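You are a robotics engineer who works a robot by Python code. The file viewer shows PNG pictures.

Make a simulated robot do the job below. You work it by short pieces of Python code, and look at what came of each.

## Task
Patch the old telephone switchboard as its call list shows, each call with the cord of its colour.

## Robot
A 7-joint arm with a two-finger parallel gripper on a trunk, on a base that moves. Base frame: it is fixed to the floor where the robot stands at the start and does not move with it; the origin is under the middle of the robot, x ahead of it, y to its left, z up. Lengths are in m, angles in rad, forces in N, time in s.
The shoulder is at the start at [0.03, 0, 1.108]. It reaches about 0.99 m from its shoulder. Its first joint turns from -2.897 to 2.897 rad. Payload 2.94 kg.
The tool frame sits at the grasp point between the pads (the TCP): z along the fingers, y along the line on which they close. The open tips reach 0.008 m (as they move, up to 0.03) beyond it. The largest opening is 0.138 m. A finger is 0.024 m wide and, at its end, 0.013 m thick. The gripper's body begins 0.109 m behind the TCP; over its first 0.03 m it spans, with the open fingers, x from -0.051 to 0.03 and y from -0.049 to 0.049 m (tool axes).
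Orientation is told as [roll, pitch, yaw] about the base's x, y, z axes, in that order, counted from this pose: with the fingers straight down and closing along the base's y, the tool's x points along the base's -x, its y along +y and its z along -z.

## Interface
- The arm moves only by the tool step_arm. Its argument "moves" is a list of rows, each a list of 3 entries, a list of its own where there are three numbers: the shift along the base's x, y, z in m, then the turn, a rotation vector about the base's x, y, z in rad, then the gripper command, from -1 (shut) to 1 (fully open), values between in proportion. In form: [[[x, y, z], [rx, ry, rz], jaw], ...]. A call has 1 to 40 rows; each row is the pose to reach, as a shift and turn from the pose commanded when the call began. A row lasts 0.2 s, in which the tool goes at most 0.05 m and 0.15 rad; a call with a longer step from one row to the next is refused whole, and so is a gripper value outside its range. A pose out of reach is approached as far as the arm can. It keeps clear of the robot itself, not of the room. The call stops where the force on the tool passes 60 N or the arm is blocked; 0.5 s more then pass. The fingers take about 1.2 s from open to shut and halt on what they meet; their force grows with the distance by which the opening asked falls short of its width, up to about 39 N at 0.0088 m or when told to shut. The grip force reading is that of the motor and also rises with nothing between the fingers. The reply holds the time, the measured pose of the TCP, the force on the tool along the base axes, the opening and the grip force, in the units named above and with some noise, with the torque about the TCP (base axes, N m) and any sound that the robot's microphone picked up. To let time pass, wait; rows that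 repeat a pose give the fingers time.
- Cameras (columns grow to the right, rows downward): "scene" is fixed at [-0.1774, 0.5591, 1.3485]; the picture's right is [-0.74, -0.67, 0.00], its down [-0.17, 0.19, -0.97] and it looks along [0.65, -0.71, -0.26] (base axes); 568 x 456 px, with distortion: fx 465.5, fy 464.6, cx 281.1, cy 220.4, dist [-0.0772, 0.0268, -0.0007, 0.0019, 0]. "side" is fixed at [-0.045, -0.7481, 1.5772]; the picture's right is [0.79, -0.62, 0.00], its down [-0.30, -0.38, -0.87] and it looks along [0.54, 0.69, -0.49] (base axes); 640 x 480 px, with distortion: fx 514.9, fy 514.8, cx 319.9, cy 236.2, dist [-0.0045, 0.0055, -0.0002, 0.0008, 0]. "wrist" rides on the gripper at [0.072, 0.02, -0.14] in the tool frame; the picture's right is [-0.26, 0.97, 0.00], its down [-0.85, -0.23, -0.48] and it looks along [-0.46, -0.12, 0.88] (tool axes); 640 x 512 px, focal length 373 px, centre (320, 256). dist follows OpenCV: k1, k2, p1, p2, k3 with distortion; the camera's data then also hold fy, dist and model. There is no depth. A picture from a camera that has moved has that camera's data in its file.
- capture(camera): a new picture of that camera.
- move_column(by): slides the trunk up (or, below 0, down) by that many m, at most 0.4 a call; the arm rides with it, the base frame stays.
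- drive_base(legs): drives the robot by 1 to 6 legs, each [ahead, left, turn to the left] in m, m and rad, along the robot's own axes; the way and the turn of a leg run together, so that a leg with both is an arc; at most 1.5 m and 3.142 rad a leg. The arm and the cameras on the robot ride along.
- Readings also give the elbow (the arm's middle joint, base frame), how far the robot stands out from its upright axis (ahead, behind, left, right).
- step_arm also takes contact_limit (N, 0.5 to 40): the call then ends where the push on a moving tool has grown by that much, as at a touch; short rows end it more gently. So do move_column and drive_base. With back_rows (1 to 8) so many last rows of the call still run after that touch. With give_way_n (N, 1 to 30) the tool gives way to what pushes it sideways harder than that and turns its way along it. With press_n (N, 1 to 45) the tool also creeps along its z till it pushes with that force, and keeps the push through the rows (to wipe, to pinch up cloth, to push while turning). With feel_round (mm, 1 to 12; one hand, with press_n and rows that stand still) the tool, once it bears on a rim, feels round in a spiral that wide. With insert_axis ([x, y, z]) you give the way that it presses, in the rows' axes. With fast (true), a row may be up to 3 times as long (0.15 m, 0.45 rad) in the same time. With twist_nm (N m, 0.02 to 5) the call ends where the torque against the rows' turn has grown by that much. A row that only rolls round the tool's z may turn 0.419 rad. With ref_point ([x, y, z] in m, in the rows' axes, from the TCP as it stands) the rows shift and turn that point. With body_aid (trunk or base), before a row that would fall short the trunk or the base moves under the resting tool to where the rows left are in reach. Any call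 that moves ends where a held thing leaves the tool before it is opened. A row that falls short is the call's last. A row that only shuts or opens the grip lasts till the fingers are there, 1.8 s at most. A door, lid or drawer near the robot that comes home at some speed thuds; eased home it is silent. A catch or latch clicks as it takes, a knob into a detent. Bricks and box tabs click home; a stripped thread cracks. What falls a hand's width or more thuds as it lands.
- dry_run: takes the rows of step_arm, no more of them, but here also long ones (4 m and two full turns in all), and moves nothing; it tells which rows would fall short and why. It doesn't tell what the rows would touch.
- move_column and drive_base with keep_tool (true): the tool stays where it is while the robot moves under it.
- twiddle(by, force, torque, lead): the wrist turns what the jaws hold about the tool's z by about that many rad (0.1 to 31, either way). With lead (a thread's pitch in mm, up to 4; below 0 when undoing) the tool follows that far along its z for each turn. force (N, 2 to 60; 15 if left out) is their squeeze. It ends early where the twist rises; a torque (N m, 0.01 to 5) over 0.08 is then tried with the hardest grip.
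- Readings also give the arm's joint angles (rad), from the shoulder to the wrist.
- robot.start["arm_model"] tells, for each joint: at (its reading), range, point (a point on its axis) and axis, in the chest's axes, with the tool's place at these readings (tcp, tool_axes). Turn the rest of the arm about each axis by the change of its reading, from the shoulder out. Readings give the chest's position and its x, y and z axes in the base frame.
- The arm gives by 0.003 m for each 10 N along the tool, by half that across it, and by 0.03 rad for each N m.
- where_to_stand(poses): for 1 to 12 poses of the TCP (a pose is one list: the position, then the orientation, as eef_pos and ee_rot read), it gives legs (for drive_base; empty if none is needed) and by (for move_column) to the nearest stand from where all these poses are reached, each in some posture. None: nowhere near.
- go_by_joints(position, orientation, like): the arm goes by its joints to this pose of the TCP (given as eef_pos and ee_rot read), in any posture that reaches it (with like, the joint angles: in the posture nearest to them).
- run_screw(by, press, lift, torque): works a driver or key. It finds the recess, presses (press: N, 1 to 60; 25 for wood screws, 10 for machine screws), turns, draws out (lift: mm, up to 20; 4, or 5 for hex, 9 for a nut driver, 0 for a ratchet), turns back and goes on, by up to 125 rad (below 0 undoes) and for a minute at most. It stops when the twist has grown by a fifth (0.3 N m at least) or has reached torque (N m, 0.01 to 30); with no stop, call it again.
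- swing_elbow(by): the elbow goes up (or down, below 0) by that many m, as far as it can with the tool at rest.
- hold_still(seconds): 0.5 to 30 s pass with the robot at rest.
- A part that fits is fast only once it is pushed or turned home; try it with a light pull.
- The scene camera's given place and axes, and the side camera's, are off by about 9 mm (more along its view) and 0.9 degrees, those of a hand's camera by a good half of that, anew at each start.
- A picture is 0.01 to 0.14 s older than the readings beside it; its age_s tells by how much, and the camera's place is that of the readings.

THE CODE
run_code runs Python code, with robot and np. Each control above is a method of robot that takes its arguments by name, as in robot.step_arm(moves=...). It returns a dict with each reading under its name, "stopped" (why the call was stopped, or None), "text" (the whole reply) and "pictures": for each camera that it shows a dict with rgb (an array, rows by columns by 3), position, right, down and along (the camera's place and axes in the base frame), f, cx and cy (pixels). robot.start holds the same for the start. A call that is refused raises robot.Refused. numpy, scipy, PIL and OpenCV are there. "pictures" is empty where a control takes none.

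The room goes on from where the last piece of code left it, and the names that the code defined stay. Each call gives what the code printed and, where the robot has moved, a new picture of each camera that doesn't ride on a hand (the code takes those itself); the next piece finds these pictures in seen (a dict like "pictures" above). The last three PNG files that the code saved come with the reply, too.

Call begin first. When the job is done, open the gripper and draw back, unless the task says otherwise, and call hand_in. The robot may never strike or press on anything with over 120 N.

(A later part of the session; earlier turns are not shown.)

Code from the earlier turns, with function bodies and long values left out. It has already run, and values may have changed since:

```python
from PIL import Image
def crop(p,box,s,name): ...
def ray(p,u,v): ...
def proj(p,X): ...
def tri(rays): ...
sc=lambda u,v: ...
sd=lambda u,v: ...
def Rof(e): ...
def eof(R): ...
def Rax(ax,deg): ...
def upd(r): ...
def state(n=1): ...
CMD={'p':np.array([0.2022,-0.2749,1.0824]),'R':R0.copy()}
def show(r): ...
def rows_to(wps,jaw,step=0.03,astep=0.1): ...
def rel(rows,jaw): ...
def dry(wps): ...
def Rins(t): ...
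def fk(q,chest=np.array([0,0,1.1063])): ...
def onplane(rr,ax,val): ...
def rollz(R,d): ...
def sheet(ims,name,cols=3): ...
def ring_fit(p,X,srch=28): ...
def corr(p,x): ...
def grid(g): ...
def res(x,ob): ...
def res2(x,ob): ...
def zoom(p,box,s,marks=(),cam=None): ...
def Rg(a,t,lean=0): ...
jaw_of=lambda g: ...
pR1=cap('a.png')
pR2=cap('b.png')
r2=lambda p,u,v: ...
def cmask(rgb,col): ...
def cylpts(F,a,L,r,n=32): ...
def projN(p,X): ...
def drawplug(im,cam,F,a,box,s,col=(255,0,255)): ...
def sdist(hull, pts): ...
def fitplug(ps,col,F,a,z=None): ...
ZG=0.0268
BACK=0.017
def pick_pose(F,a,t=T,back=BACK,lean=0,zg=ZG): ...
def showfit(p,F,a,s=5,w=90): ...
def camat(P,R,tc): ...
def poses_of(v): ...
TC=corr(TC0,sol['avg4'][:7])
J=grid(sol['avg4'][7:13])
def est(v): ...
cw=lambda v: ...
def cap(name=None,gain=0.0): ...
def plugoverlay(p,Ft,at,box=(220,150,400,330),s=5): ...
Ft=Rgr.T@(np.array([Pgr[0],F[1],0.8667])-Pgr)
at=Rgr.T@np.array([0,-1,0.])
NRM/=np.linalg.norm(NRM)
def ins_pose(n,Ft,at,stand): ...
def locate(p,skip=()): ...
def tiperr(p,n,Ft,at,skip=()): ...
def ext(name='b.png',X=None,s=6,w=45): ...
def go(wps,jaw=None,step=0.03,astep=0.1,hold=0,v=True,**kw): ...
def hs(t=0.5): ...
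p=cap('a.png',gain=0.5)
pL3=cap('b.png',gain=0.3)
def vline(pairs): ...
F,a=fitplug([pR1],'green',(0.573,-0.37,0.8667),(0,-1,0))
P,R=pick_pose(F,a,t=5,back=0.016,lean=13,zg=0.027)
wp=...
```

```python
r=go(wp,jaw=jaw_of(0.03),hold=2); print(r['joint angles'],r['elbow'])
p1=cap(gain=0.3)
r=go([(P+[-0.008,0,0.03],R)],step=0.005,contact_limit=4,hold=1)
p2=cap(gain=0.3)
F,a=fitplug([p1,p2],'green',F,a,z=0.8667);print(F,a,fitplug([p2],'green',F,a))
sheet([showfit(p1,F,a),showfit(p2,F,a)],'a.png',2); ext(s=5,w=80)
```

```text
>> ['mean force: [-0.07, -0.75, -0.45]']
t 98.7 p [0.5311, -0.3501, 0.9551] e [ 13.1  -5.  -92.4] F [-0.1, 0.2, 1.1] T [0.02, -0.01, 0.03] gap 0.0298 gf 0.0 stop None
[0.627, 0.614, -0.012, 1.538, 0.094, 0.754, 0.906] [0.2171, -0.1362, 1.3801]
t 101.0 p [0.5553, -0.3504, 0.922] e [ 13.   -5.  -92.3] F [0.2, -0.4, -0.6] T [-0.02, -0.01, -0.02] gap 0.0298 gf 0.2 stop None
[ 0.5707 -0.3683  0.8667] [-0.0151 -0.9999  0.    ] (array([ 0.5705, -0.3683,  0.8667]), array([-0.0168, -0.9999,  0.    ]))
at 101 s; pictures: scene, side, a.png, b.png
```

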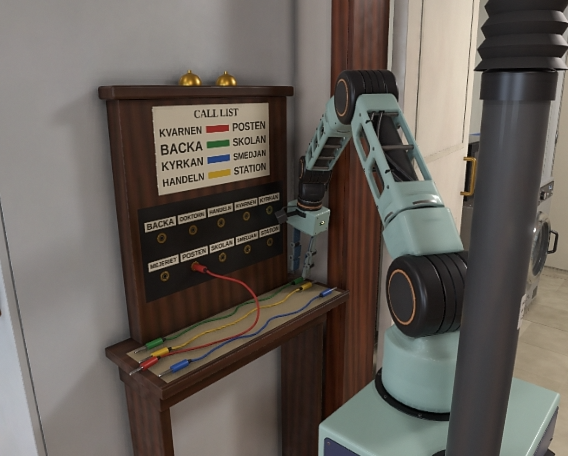

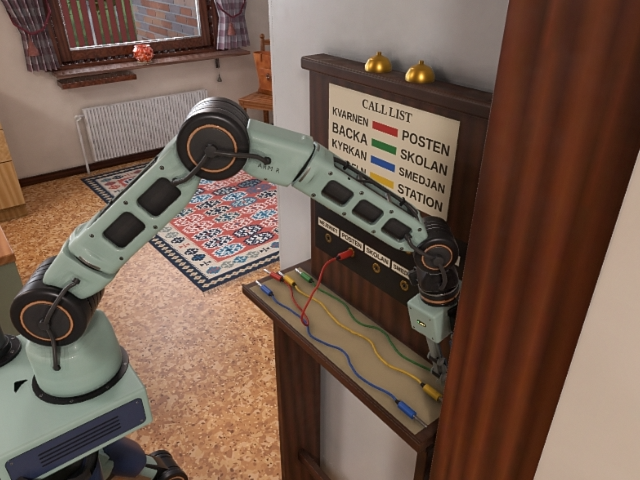

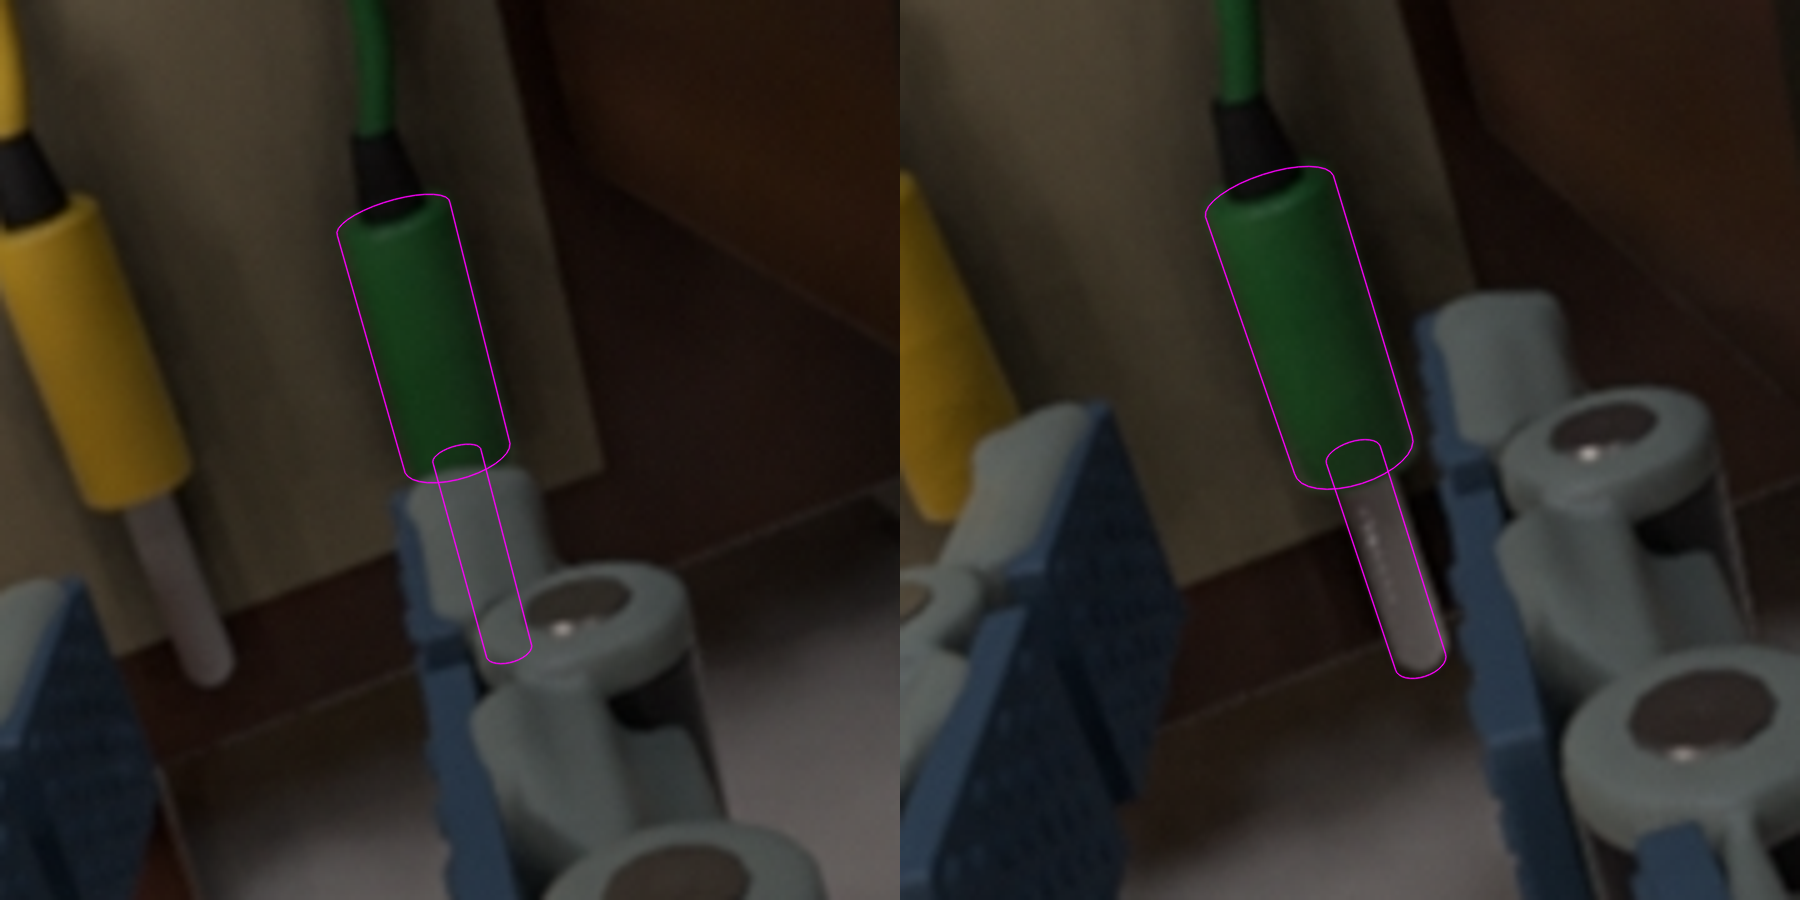

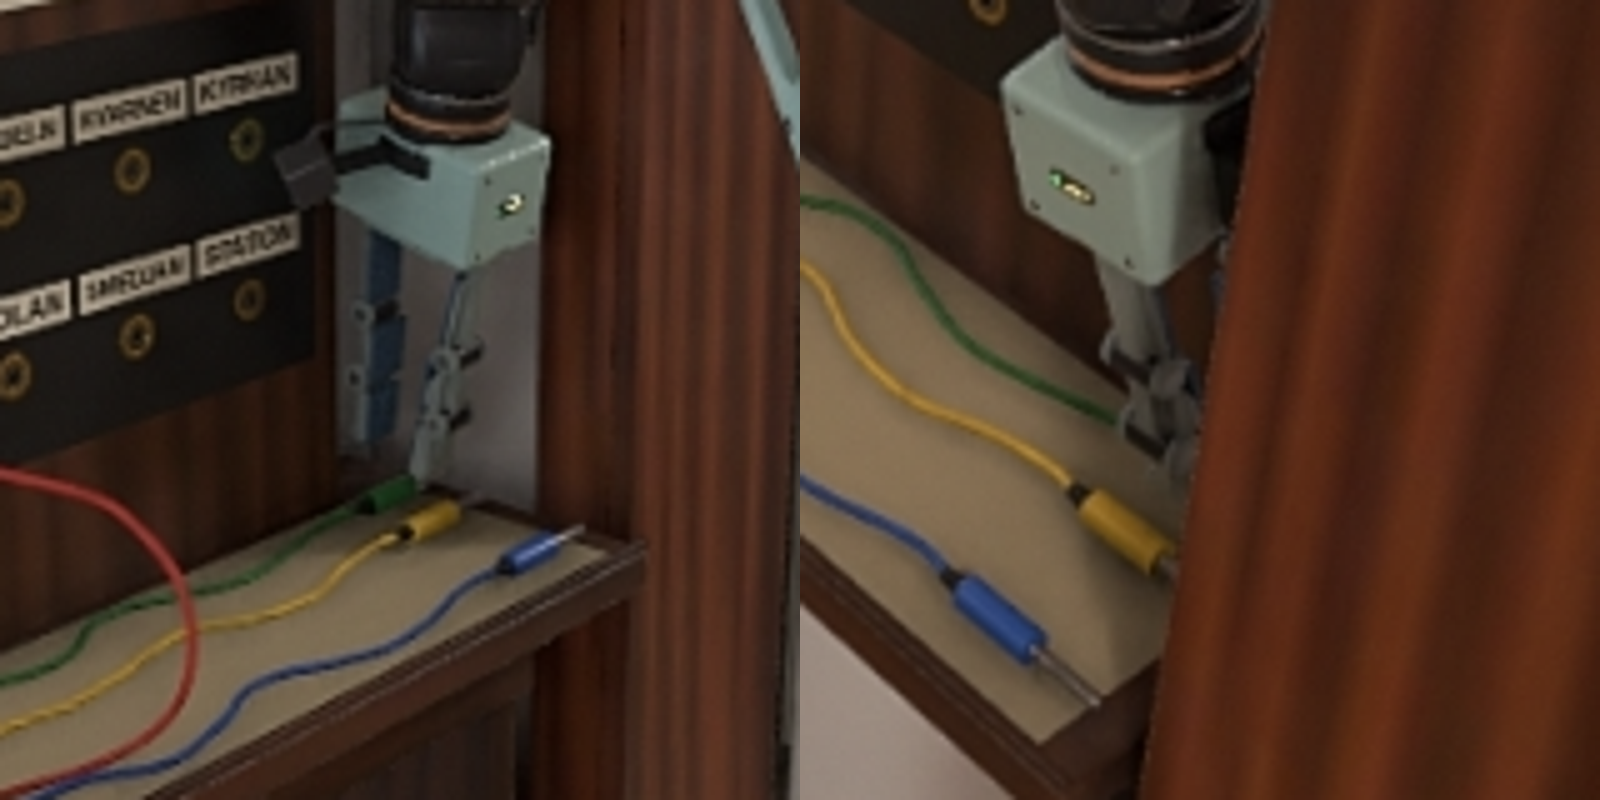

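```python
def touch_down(P,R,up=0.006,over=0.005,d=None):
    d=np.array([0,0,-1.]) if d is None else np.array(d)
    r=go([(P-d*up,R)],step=0.004,contact_limit=3,v=False)
    if not r['stopped']:
        r=go([(P+d*over,R)],step=0.001,contact_limit=3,v=False)
    print('stopped',bool(r['stopped']),'at',CMD['p'],'rel',1000*(CMD['p']-P)@d,r['force'])
    return r
P,R=pick_pose(F,a,t=5,back=0.016,lean=13,zg=0.027)
r=go([(P-R[:,2]*0.02,R)],jaw=jaw_of(0.020),step=0.005,hold=2)
r=touch_down(P,R,d=R[:,2])
p=cap(gain=0.3); Image.fromarray(zoom(p,(200,120,440,320),5)).save('a.png')
```

```text
>> ['mean force: [-0.16, 0.03, 0.1]']
t 102.1 p [0.5598, -0.3475, 0.9121] e [ 13.   -5.  -92.3] F [-0.3, 0.4, 0.1] T [0.01, -0.02, -0.01] gap 0.0195 gf 0.0 stop None
stopped True at [ 0.565  -0.3498  0.8928] rel 0.10850815619395725 [-0.7, 0.1, 0.8]
at 106 s; pictures: scene, side, a.png
```

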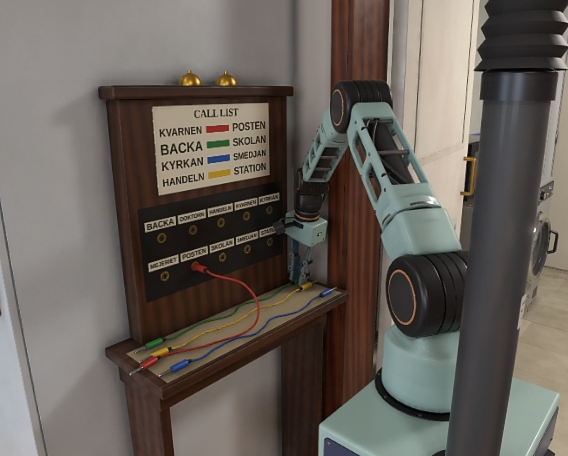

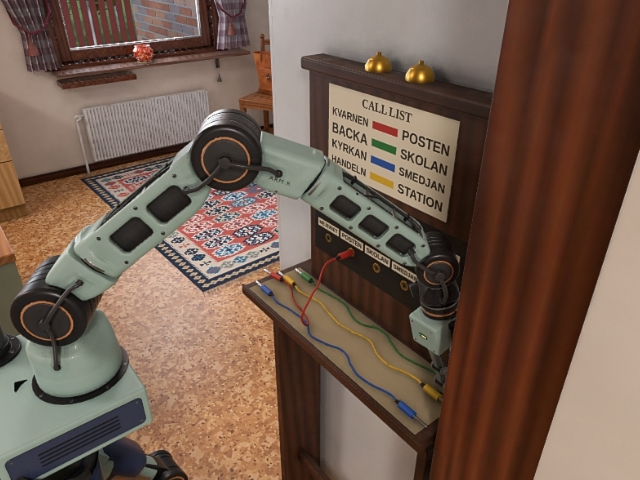

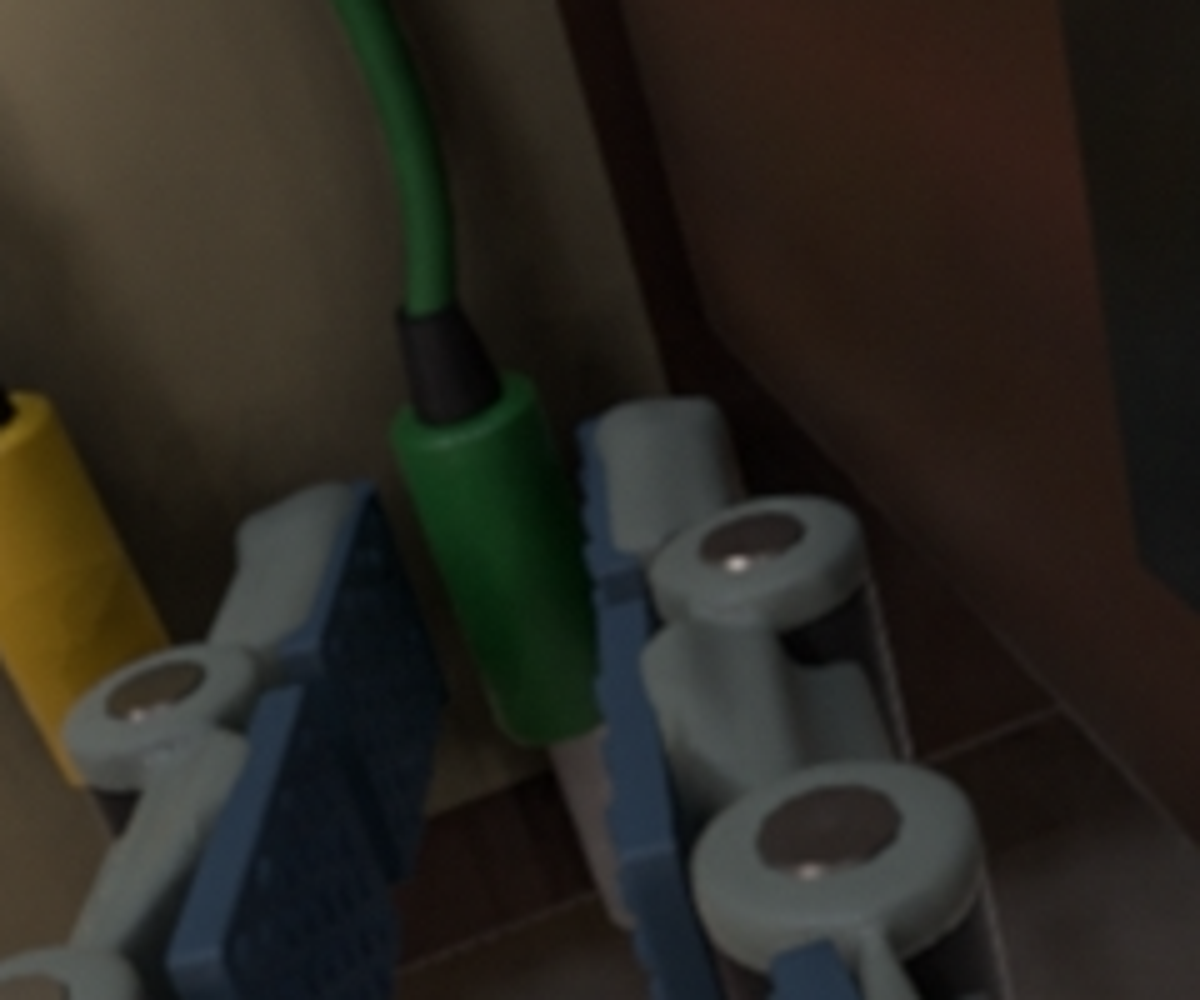

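```python
r=go([(CMD['p'],CMD['R'])],jaw=jaw_of(0.0105),hold=4)
p1=cap(); Pg,Rgr=est(p1)
r=go([(CMD['p']+[-0.008,0.002,0.02],CMD['R'])],step=0.005,hold=2)
p2=cap()
sheet([zoom(p1,(220,150,400,330),5),zoom(p2,(220,150,400,330),5)],'a.png',2)
```

```text
>> ['mean force: [0.09, -0.16, 0.01]']
t 107.0 p [0.5653, -0.3508, 0.8928] e [ 13.   -5.  -92.3] F [-0.3, 0.1, 1.0] T [0.0, -0.01, 0.0] gap 0.0138 gf 10.2 stop None
  >> ['mean force: [-0.1, 0.3, 0.11]']
t 108.5 p [0.5563, -0.3484, 0.9126] e [ 13.   -5.  -92.3] F [-1.5, -0.4, 0.5] T [0.0, -0.02, -0.01] gap 0.0138 gf 10.5 stop None
at 109 s; pictures: scene, side, a.png
```

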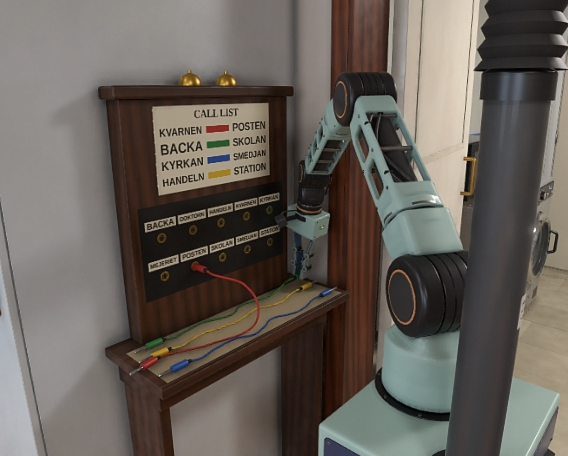

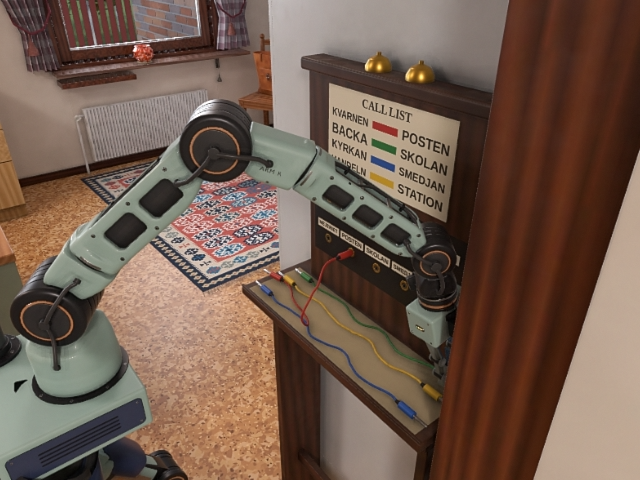

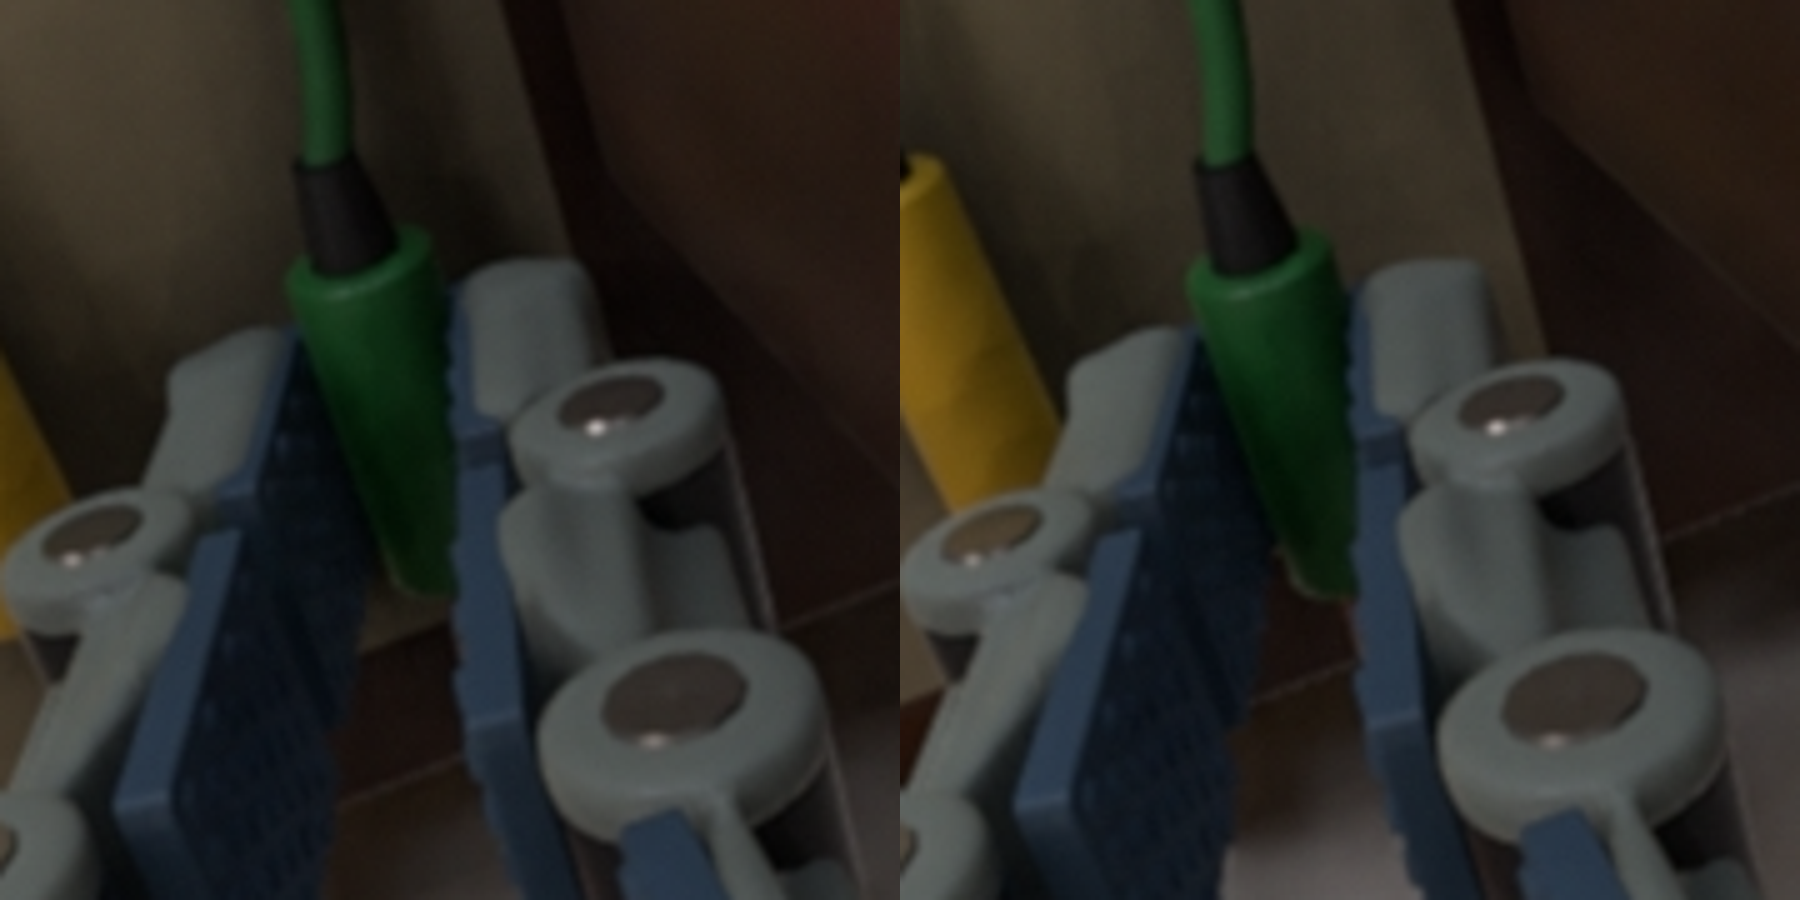

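```python
Ft_g=Rgr.T@(F-Pg); at_g=Rgr.T@a; Ft_g[1]=0; at_g[1]=0; print(Ft_g,at_g)
a2=np.array([-0.08,-1,0]);a2/=np.linalg.norm(a2); F2=np.array([0.4975,-0.357,0.8667])
R2=Rg(a2,5); P2=F2-R2@Ft_g
r=go([(P2+[0.03,0,0.028],Rg(a2,5,6)),(P2+[0,0,0.022],R2)],step=0.008,astep=0.05,hold=1)
p1=cap()
r=touch_down(P2,R2,up=0.005,over=0.002)
p2=cap()
sheet([zoom(p1,(180,110,440,330),3.5),zoom(p2,(180,110,440,330),3.5)],'a.png',2)
```

```text
[-0.0155  0.      0.028 ] [-0.9959  0.      0.0902]
t 110.7 p [0.4994, -0.3399, 0.9153] e [ -0.3  -4.9 -94.5] F [0.5, 0.0, -0.7] T [-0.01, 0.04, 0.0] gap 0.0138 gf 10.5 stop None
stopped True at [ 0.4989 -0.3392  0.8935] rel -0.24099612698602613 [0.0, 0.3, -0.3]
at 114 s; pictures: scene, side, a.png
```

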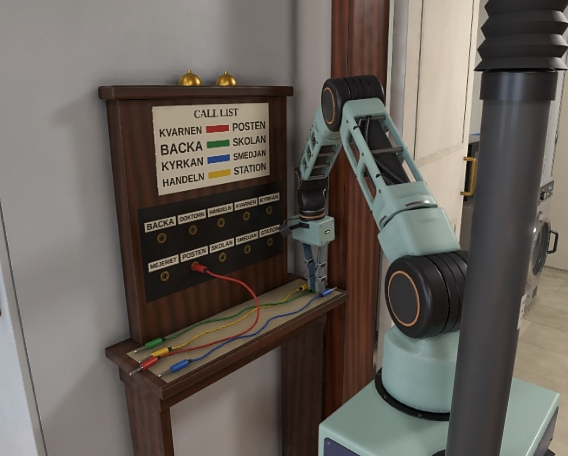

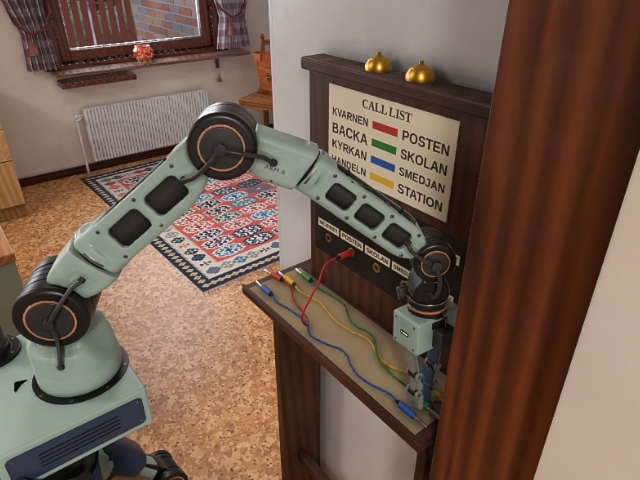

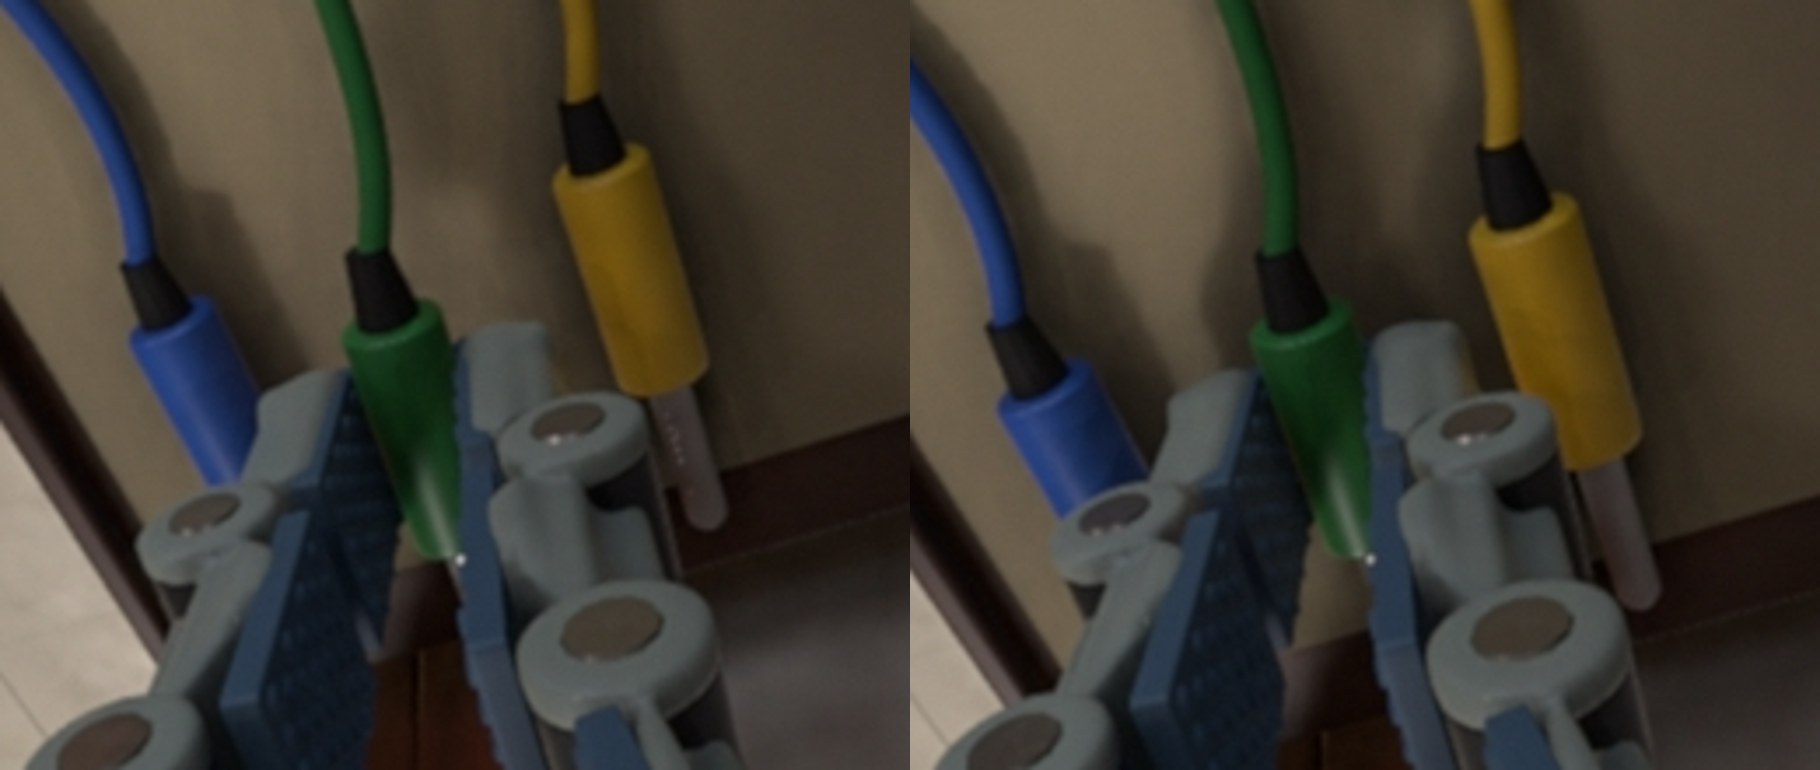

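```python
r=go([(CMD['p'],CMD['R'])],jaw=jaw_of(0.021),hold=3)
p1=cap(gain=0.3)
P,R=pick_pose(F2,a2)
Pm,Rm=pick_pose(F2,a2,t=13,zg=0.026)
r=go([(Pm+[0,0,0.001],Rm),(P+[0,0,0.002],R)],astep=0.04,hold=2)
p2=cap(gain=0.3)
F,a=fitplug([p2],'green',F2,a2);print(F,a)
sheet([showfit(p1,F,a),showfit(p2,F,a)],'a.png',2)
```

```text
>> ['mean force: [0.09, 0.14, 0.03]']
t 115.2 p [0.4994, -0.3393, 0.8934] e [ -0.3  -4.9 -94.6] F [-1.1, -0.1, 0.2] T [0.04, 0.02, 0.0] gap 0.021 gf 0.1 stop None
  >> ['mean force: [0.34, -0.03, -0.19]']
t 117.2 p [0.4991, -0.3293, 0.8929] e [  0.  -21.9 -94.7] F [0.4, -0.4, 0.5] T [-0.02, -0.03, 0.03] gap 0.021 gf 0.0 stop None
[ 0.4952 -0.3579  0.8667] [-0.1487 -0.9889  0.    ]
at 117 s; pictures: scene, side, a.png
```

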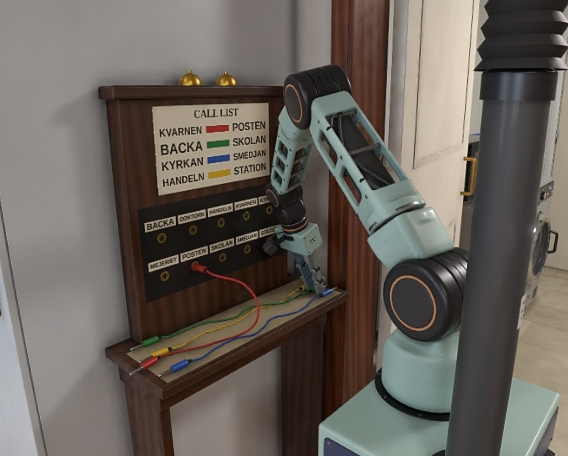

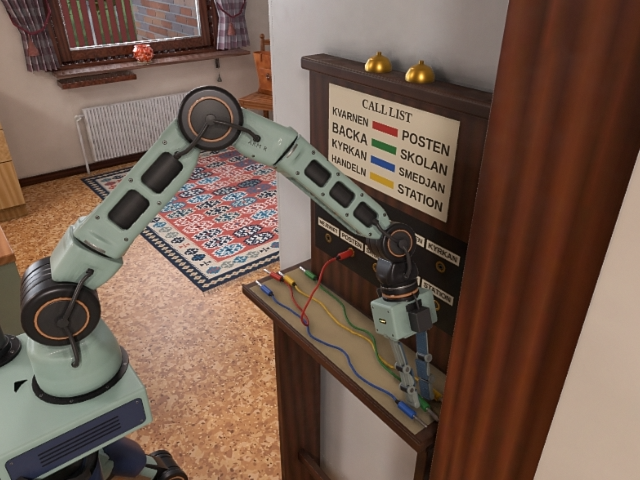

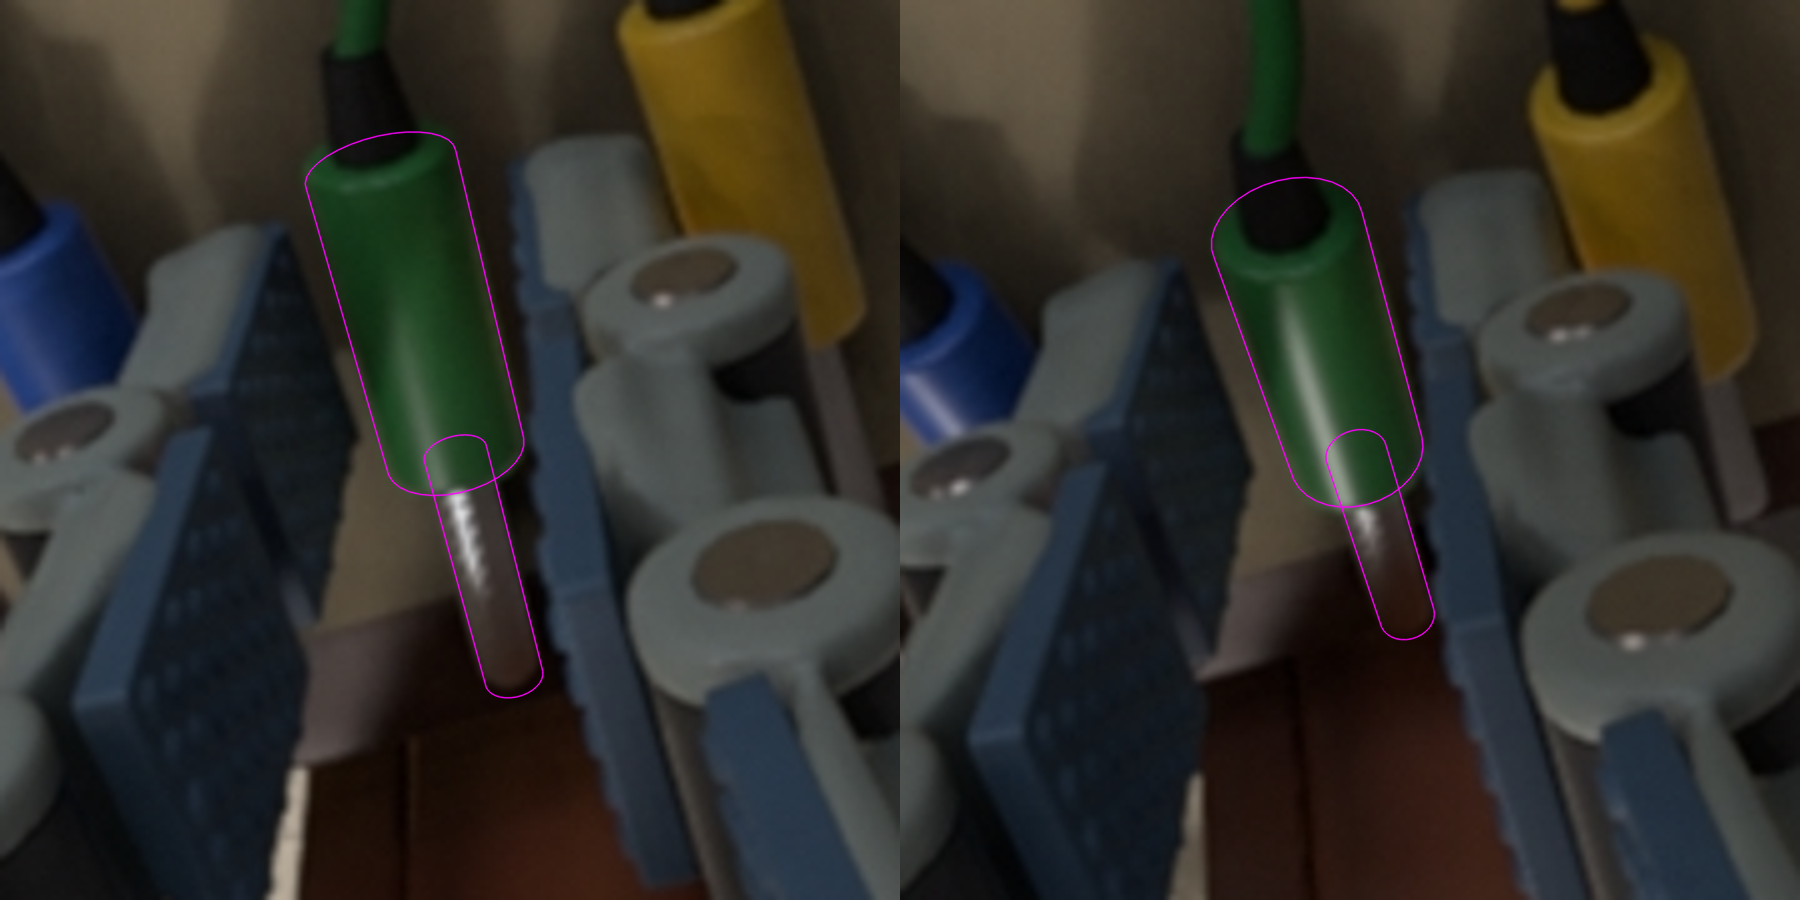

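```python
def grip_and_lift(F,a,t=22,lift=(0,0.005,0.04),back=BACK,lean=0,zg=ZG,up=0.002):
    P,R=pick_pose(F,a,t,back,lean,zg)
    r=touch_down(P,R,up=up)
    p0=cap(gain=0.3)
    r=go([(CMD['p']+[0,0,0.0002],CMD['R'])],jaw=-1,hold=4)
    p1=cap(); Pg,Rgr=est(p1)
    Ft=Rgr.T@(np.array(F)-Pg); at=Rgr.T@a; Ft[1]=0; at[1]=0; at/=np.linalg.norm(at); print('Ft',Ft,'at',at)
    r=go([(CMD['p']+lift,CMD['R'])],step=0.008,hold=2)
    p2=cap(gain=0.3)
    sheet([plugoverlay(p1,Ft,at),plugoverlay(p2,Ft,at)],'a.png',2)
    return Ft,at
a3=np.array([-0.11,-1,0]);a3/=np.linalg.norm(a3)
Ft,at=grip_and_lift(F+[0.0006,0,0],a3)
```

```text
stopped True at [ 0.4988 -0.331   0.8909] rel 0.6797853733861992 [0.1, -0.9, 0.4]
  >> ['mean force: [-0.08, -0.12, 0.03]']
t 121.0 p [0.4997, -0.3324, 0.8906] e [ -0.1 -21.9 -96.3] F [-0.1, 0.6, 0.1] T [-0.01, 0.02, 0.01] gap 0.0137 gf 39.4 stop None
Ft [-0.016   0.      0.0327] at [-0.9276  0.      0.3735]
  >> ['mean force: [-0.04, -0.41, -0.06]']
t 122.7 p [0.4995, -0.3256, 0.9308] e [ -0.1 -21.9 -96.3] F [-0.1, -0.1, 0.1] T [0.01, -0.01, 0.0] gap 0.0137 gf 39.0 stop None
at 123 s; pictures: scene, side, a.png
```

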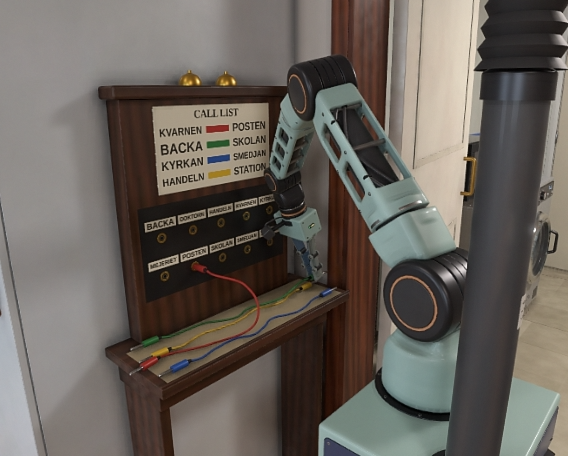

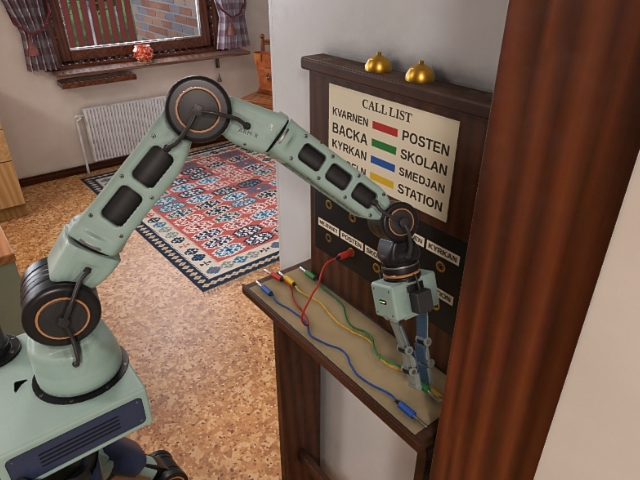

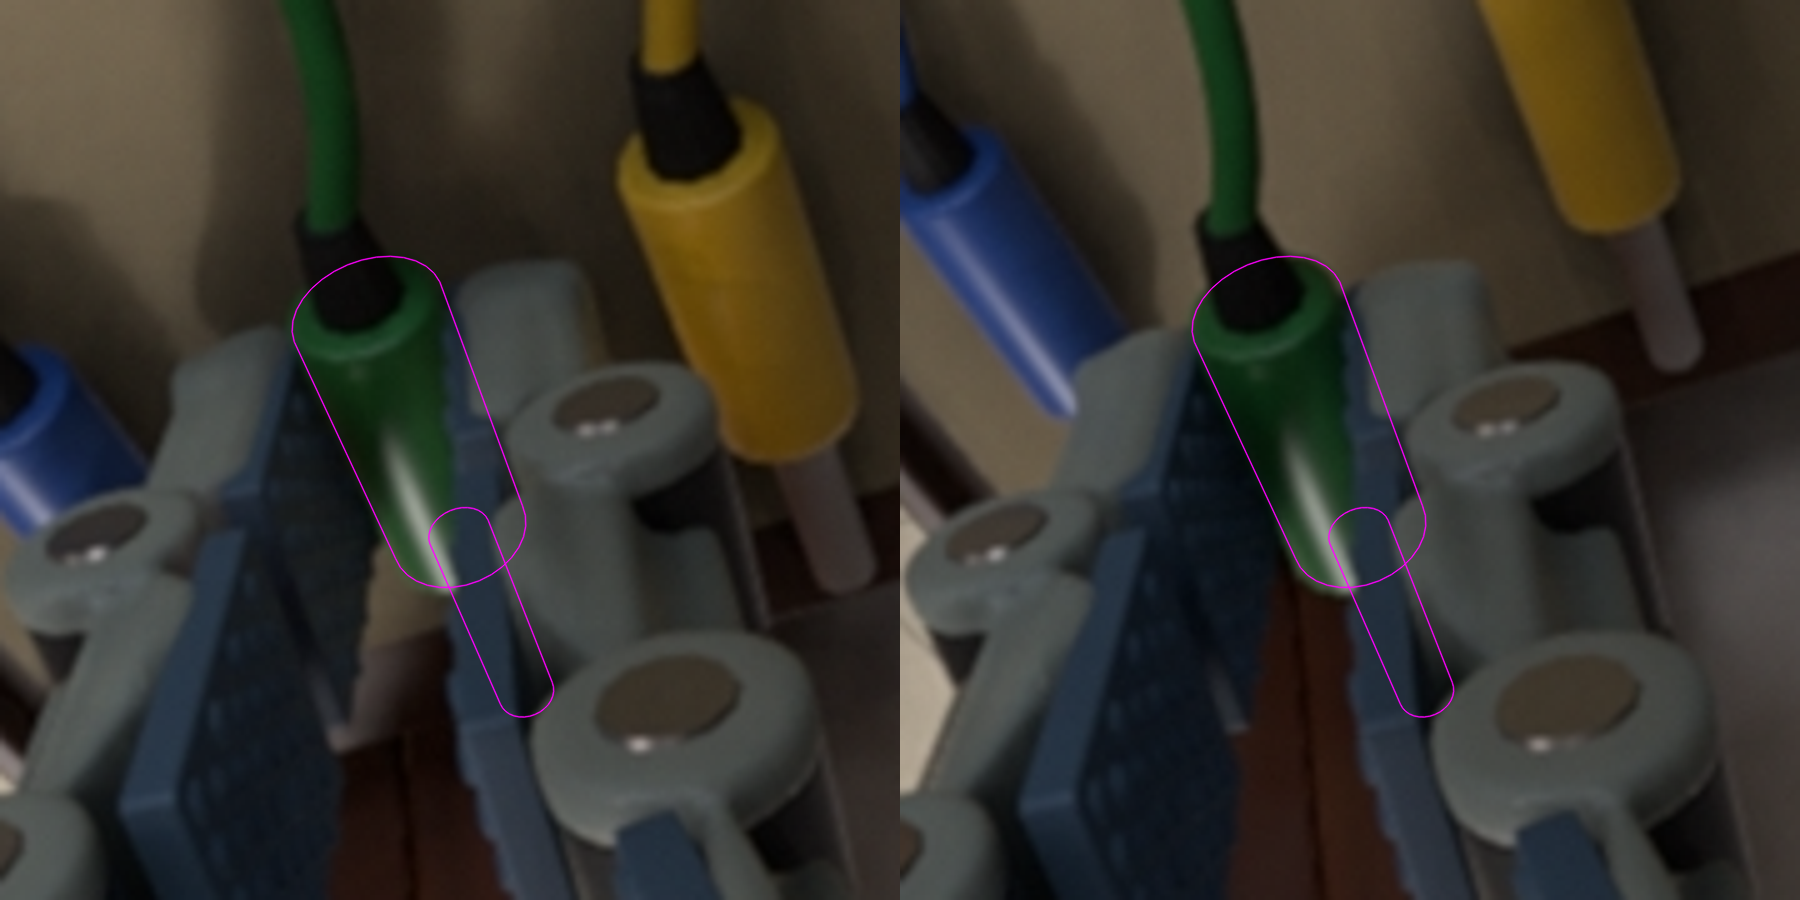

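```python
def approach(n,Ft,at,skip=()):
    p=cap(gain=0.5); e=tiperr(p,n,Ft,at,skip)
    r=go([(CMD['p']+[-e[0]-0.005,-e[1],-e[2]],CMD['R'])],step=0.008,hold=2,v=False)
    p=cap(); e=tiperr(p,n,Ft,at,skip)
    ext(X=J[n]-[0.02,0,0],s=9)
    Image.fromarray(plugoverlay(p,Ft,at)).save('a.png')
    return e
Pi,Ri=ins_pose('SKOLAN',Ft,at,0.02); print(Pi)
wp=[((0.505,-0.30,0.98),Rg((0.1,-1,0),22)),((0.515,-0.23,1.02),Rg((1,-0.5,0),22)),(Pi+[0,-0.05,0.005],Ri),(Pi,Ri)]
r=go(wp,step=0.012,astep=0.06,hold=2)
e=approach('SKOLAN',Ft,at)
```

```text
[ 0.5205 -0.1106  1.019 ]
  >> ['mean force: [0.0, 0.39, -0.31]']
t 130.3 p [0.5202, -0.111, 1.0186] e [  0.1 -21.8  -0.3] F [0.7, -0.3, -0.1] T [-0.03, 0.01, 0.0] gap 0.0137 gf 38.9 stop None
rings ['DOKTORN', 'HANDELN', 'MEJERIET', 'STATION'] corr [-0.1942  0.0063 -0.3127] [-0.1081 -0.0613 -0.0076]
tip-jack mm [-20.3939  -0.8571  -0.6146] axis [ 1.     -0.0058 -0.0004]
rings ['DOKTORN', 'HANDELN', 'STATION'] corr [ 0.1388 -0.2787 -0.4453] [-0.0952 -0.017   0.0269]
tip-jack mm [-4.1414 -0.1675  0.2749] axis [ 1.     -0.0059 -0.002 ]
at 131 s; pictures: scene, side, b.png, a.png
```

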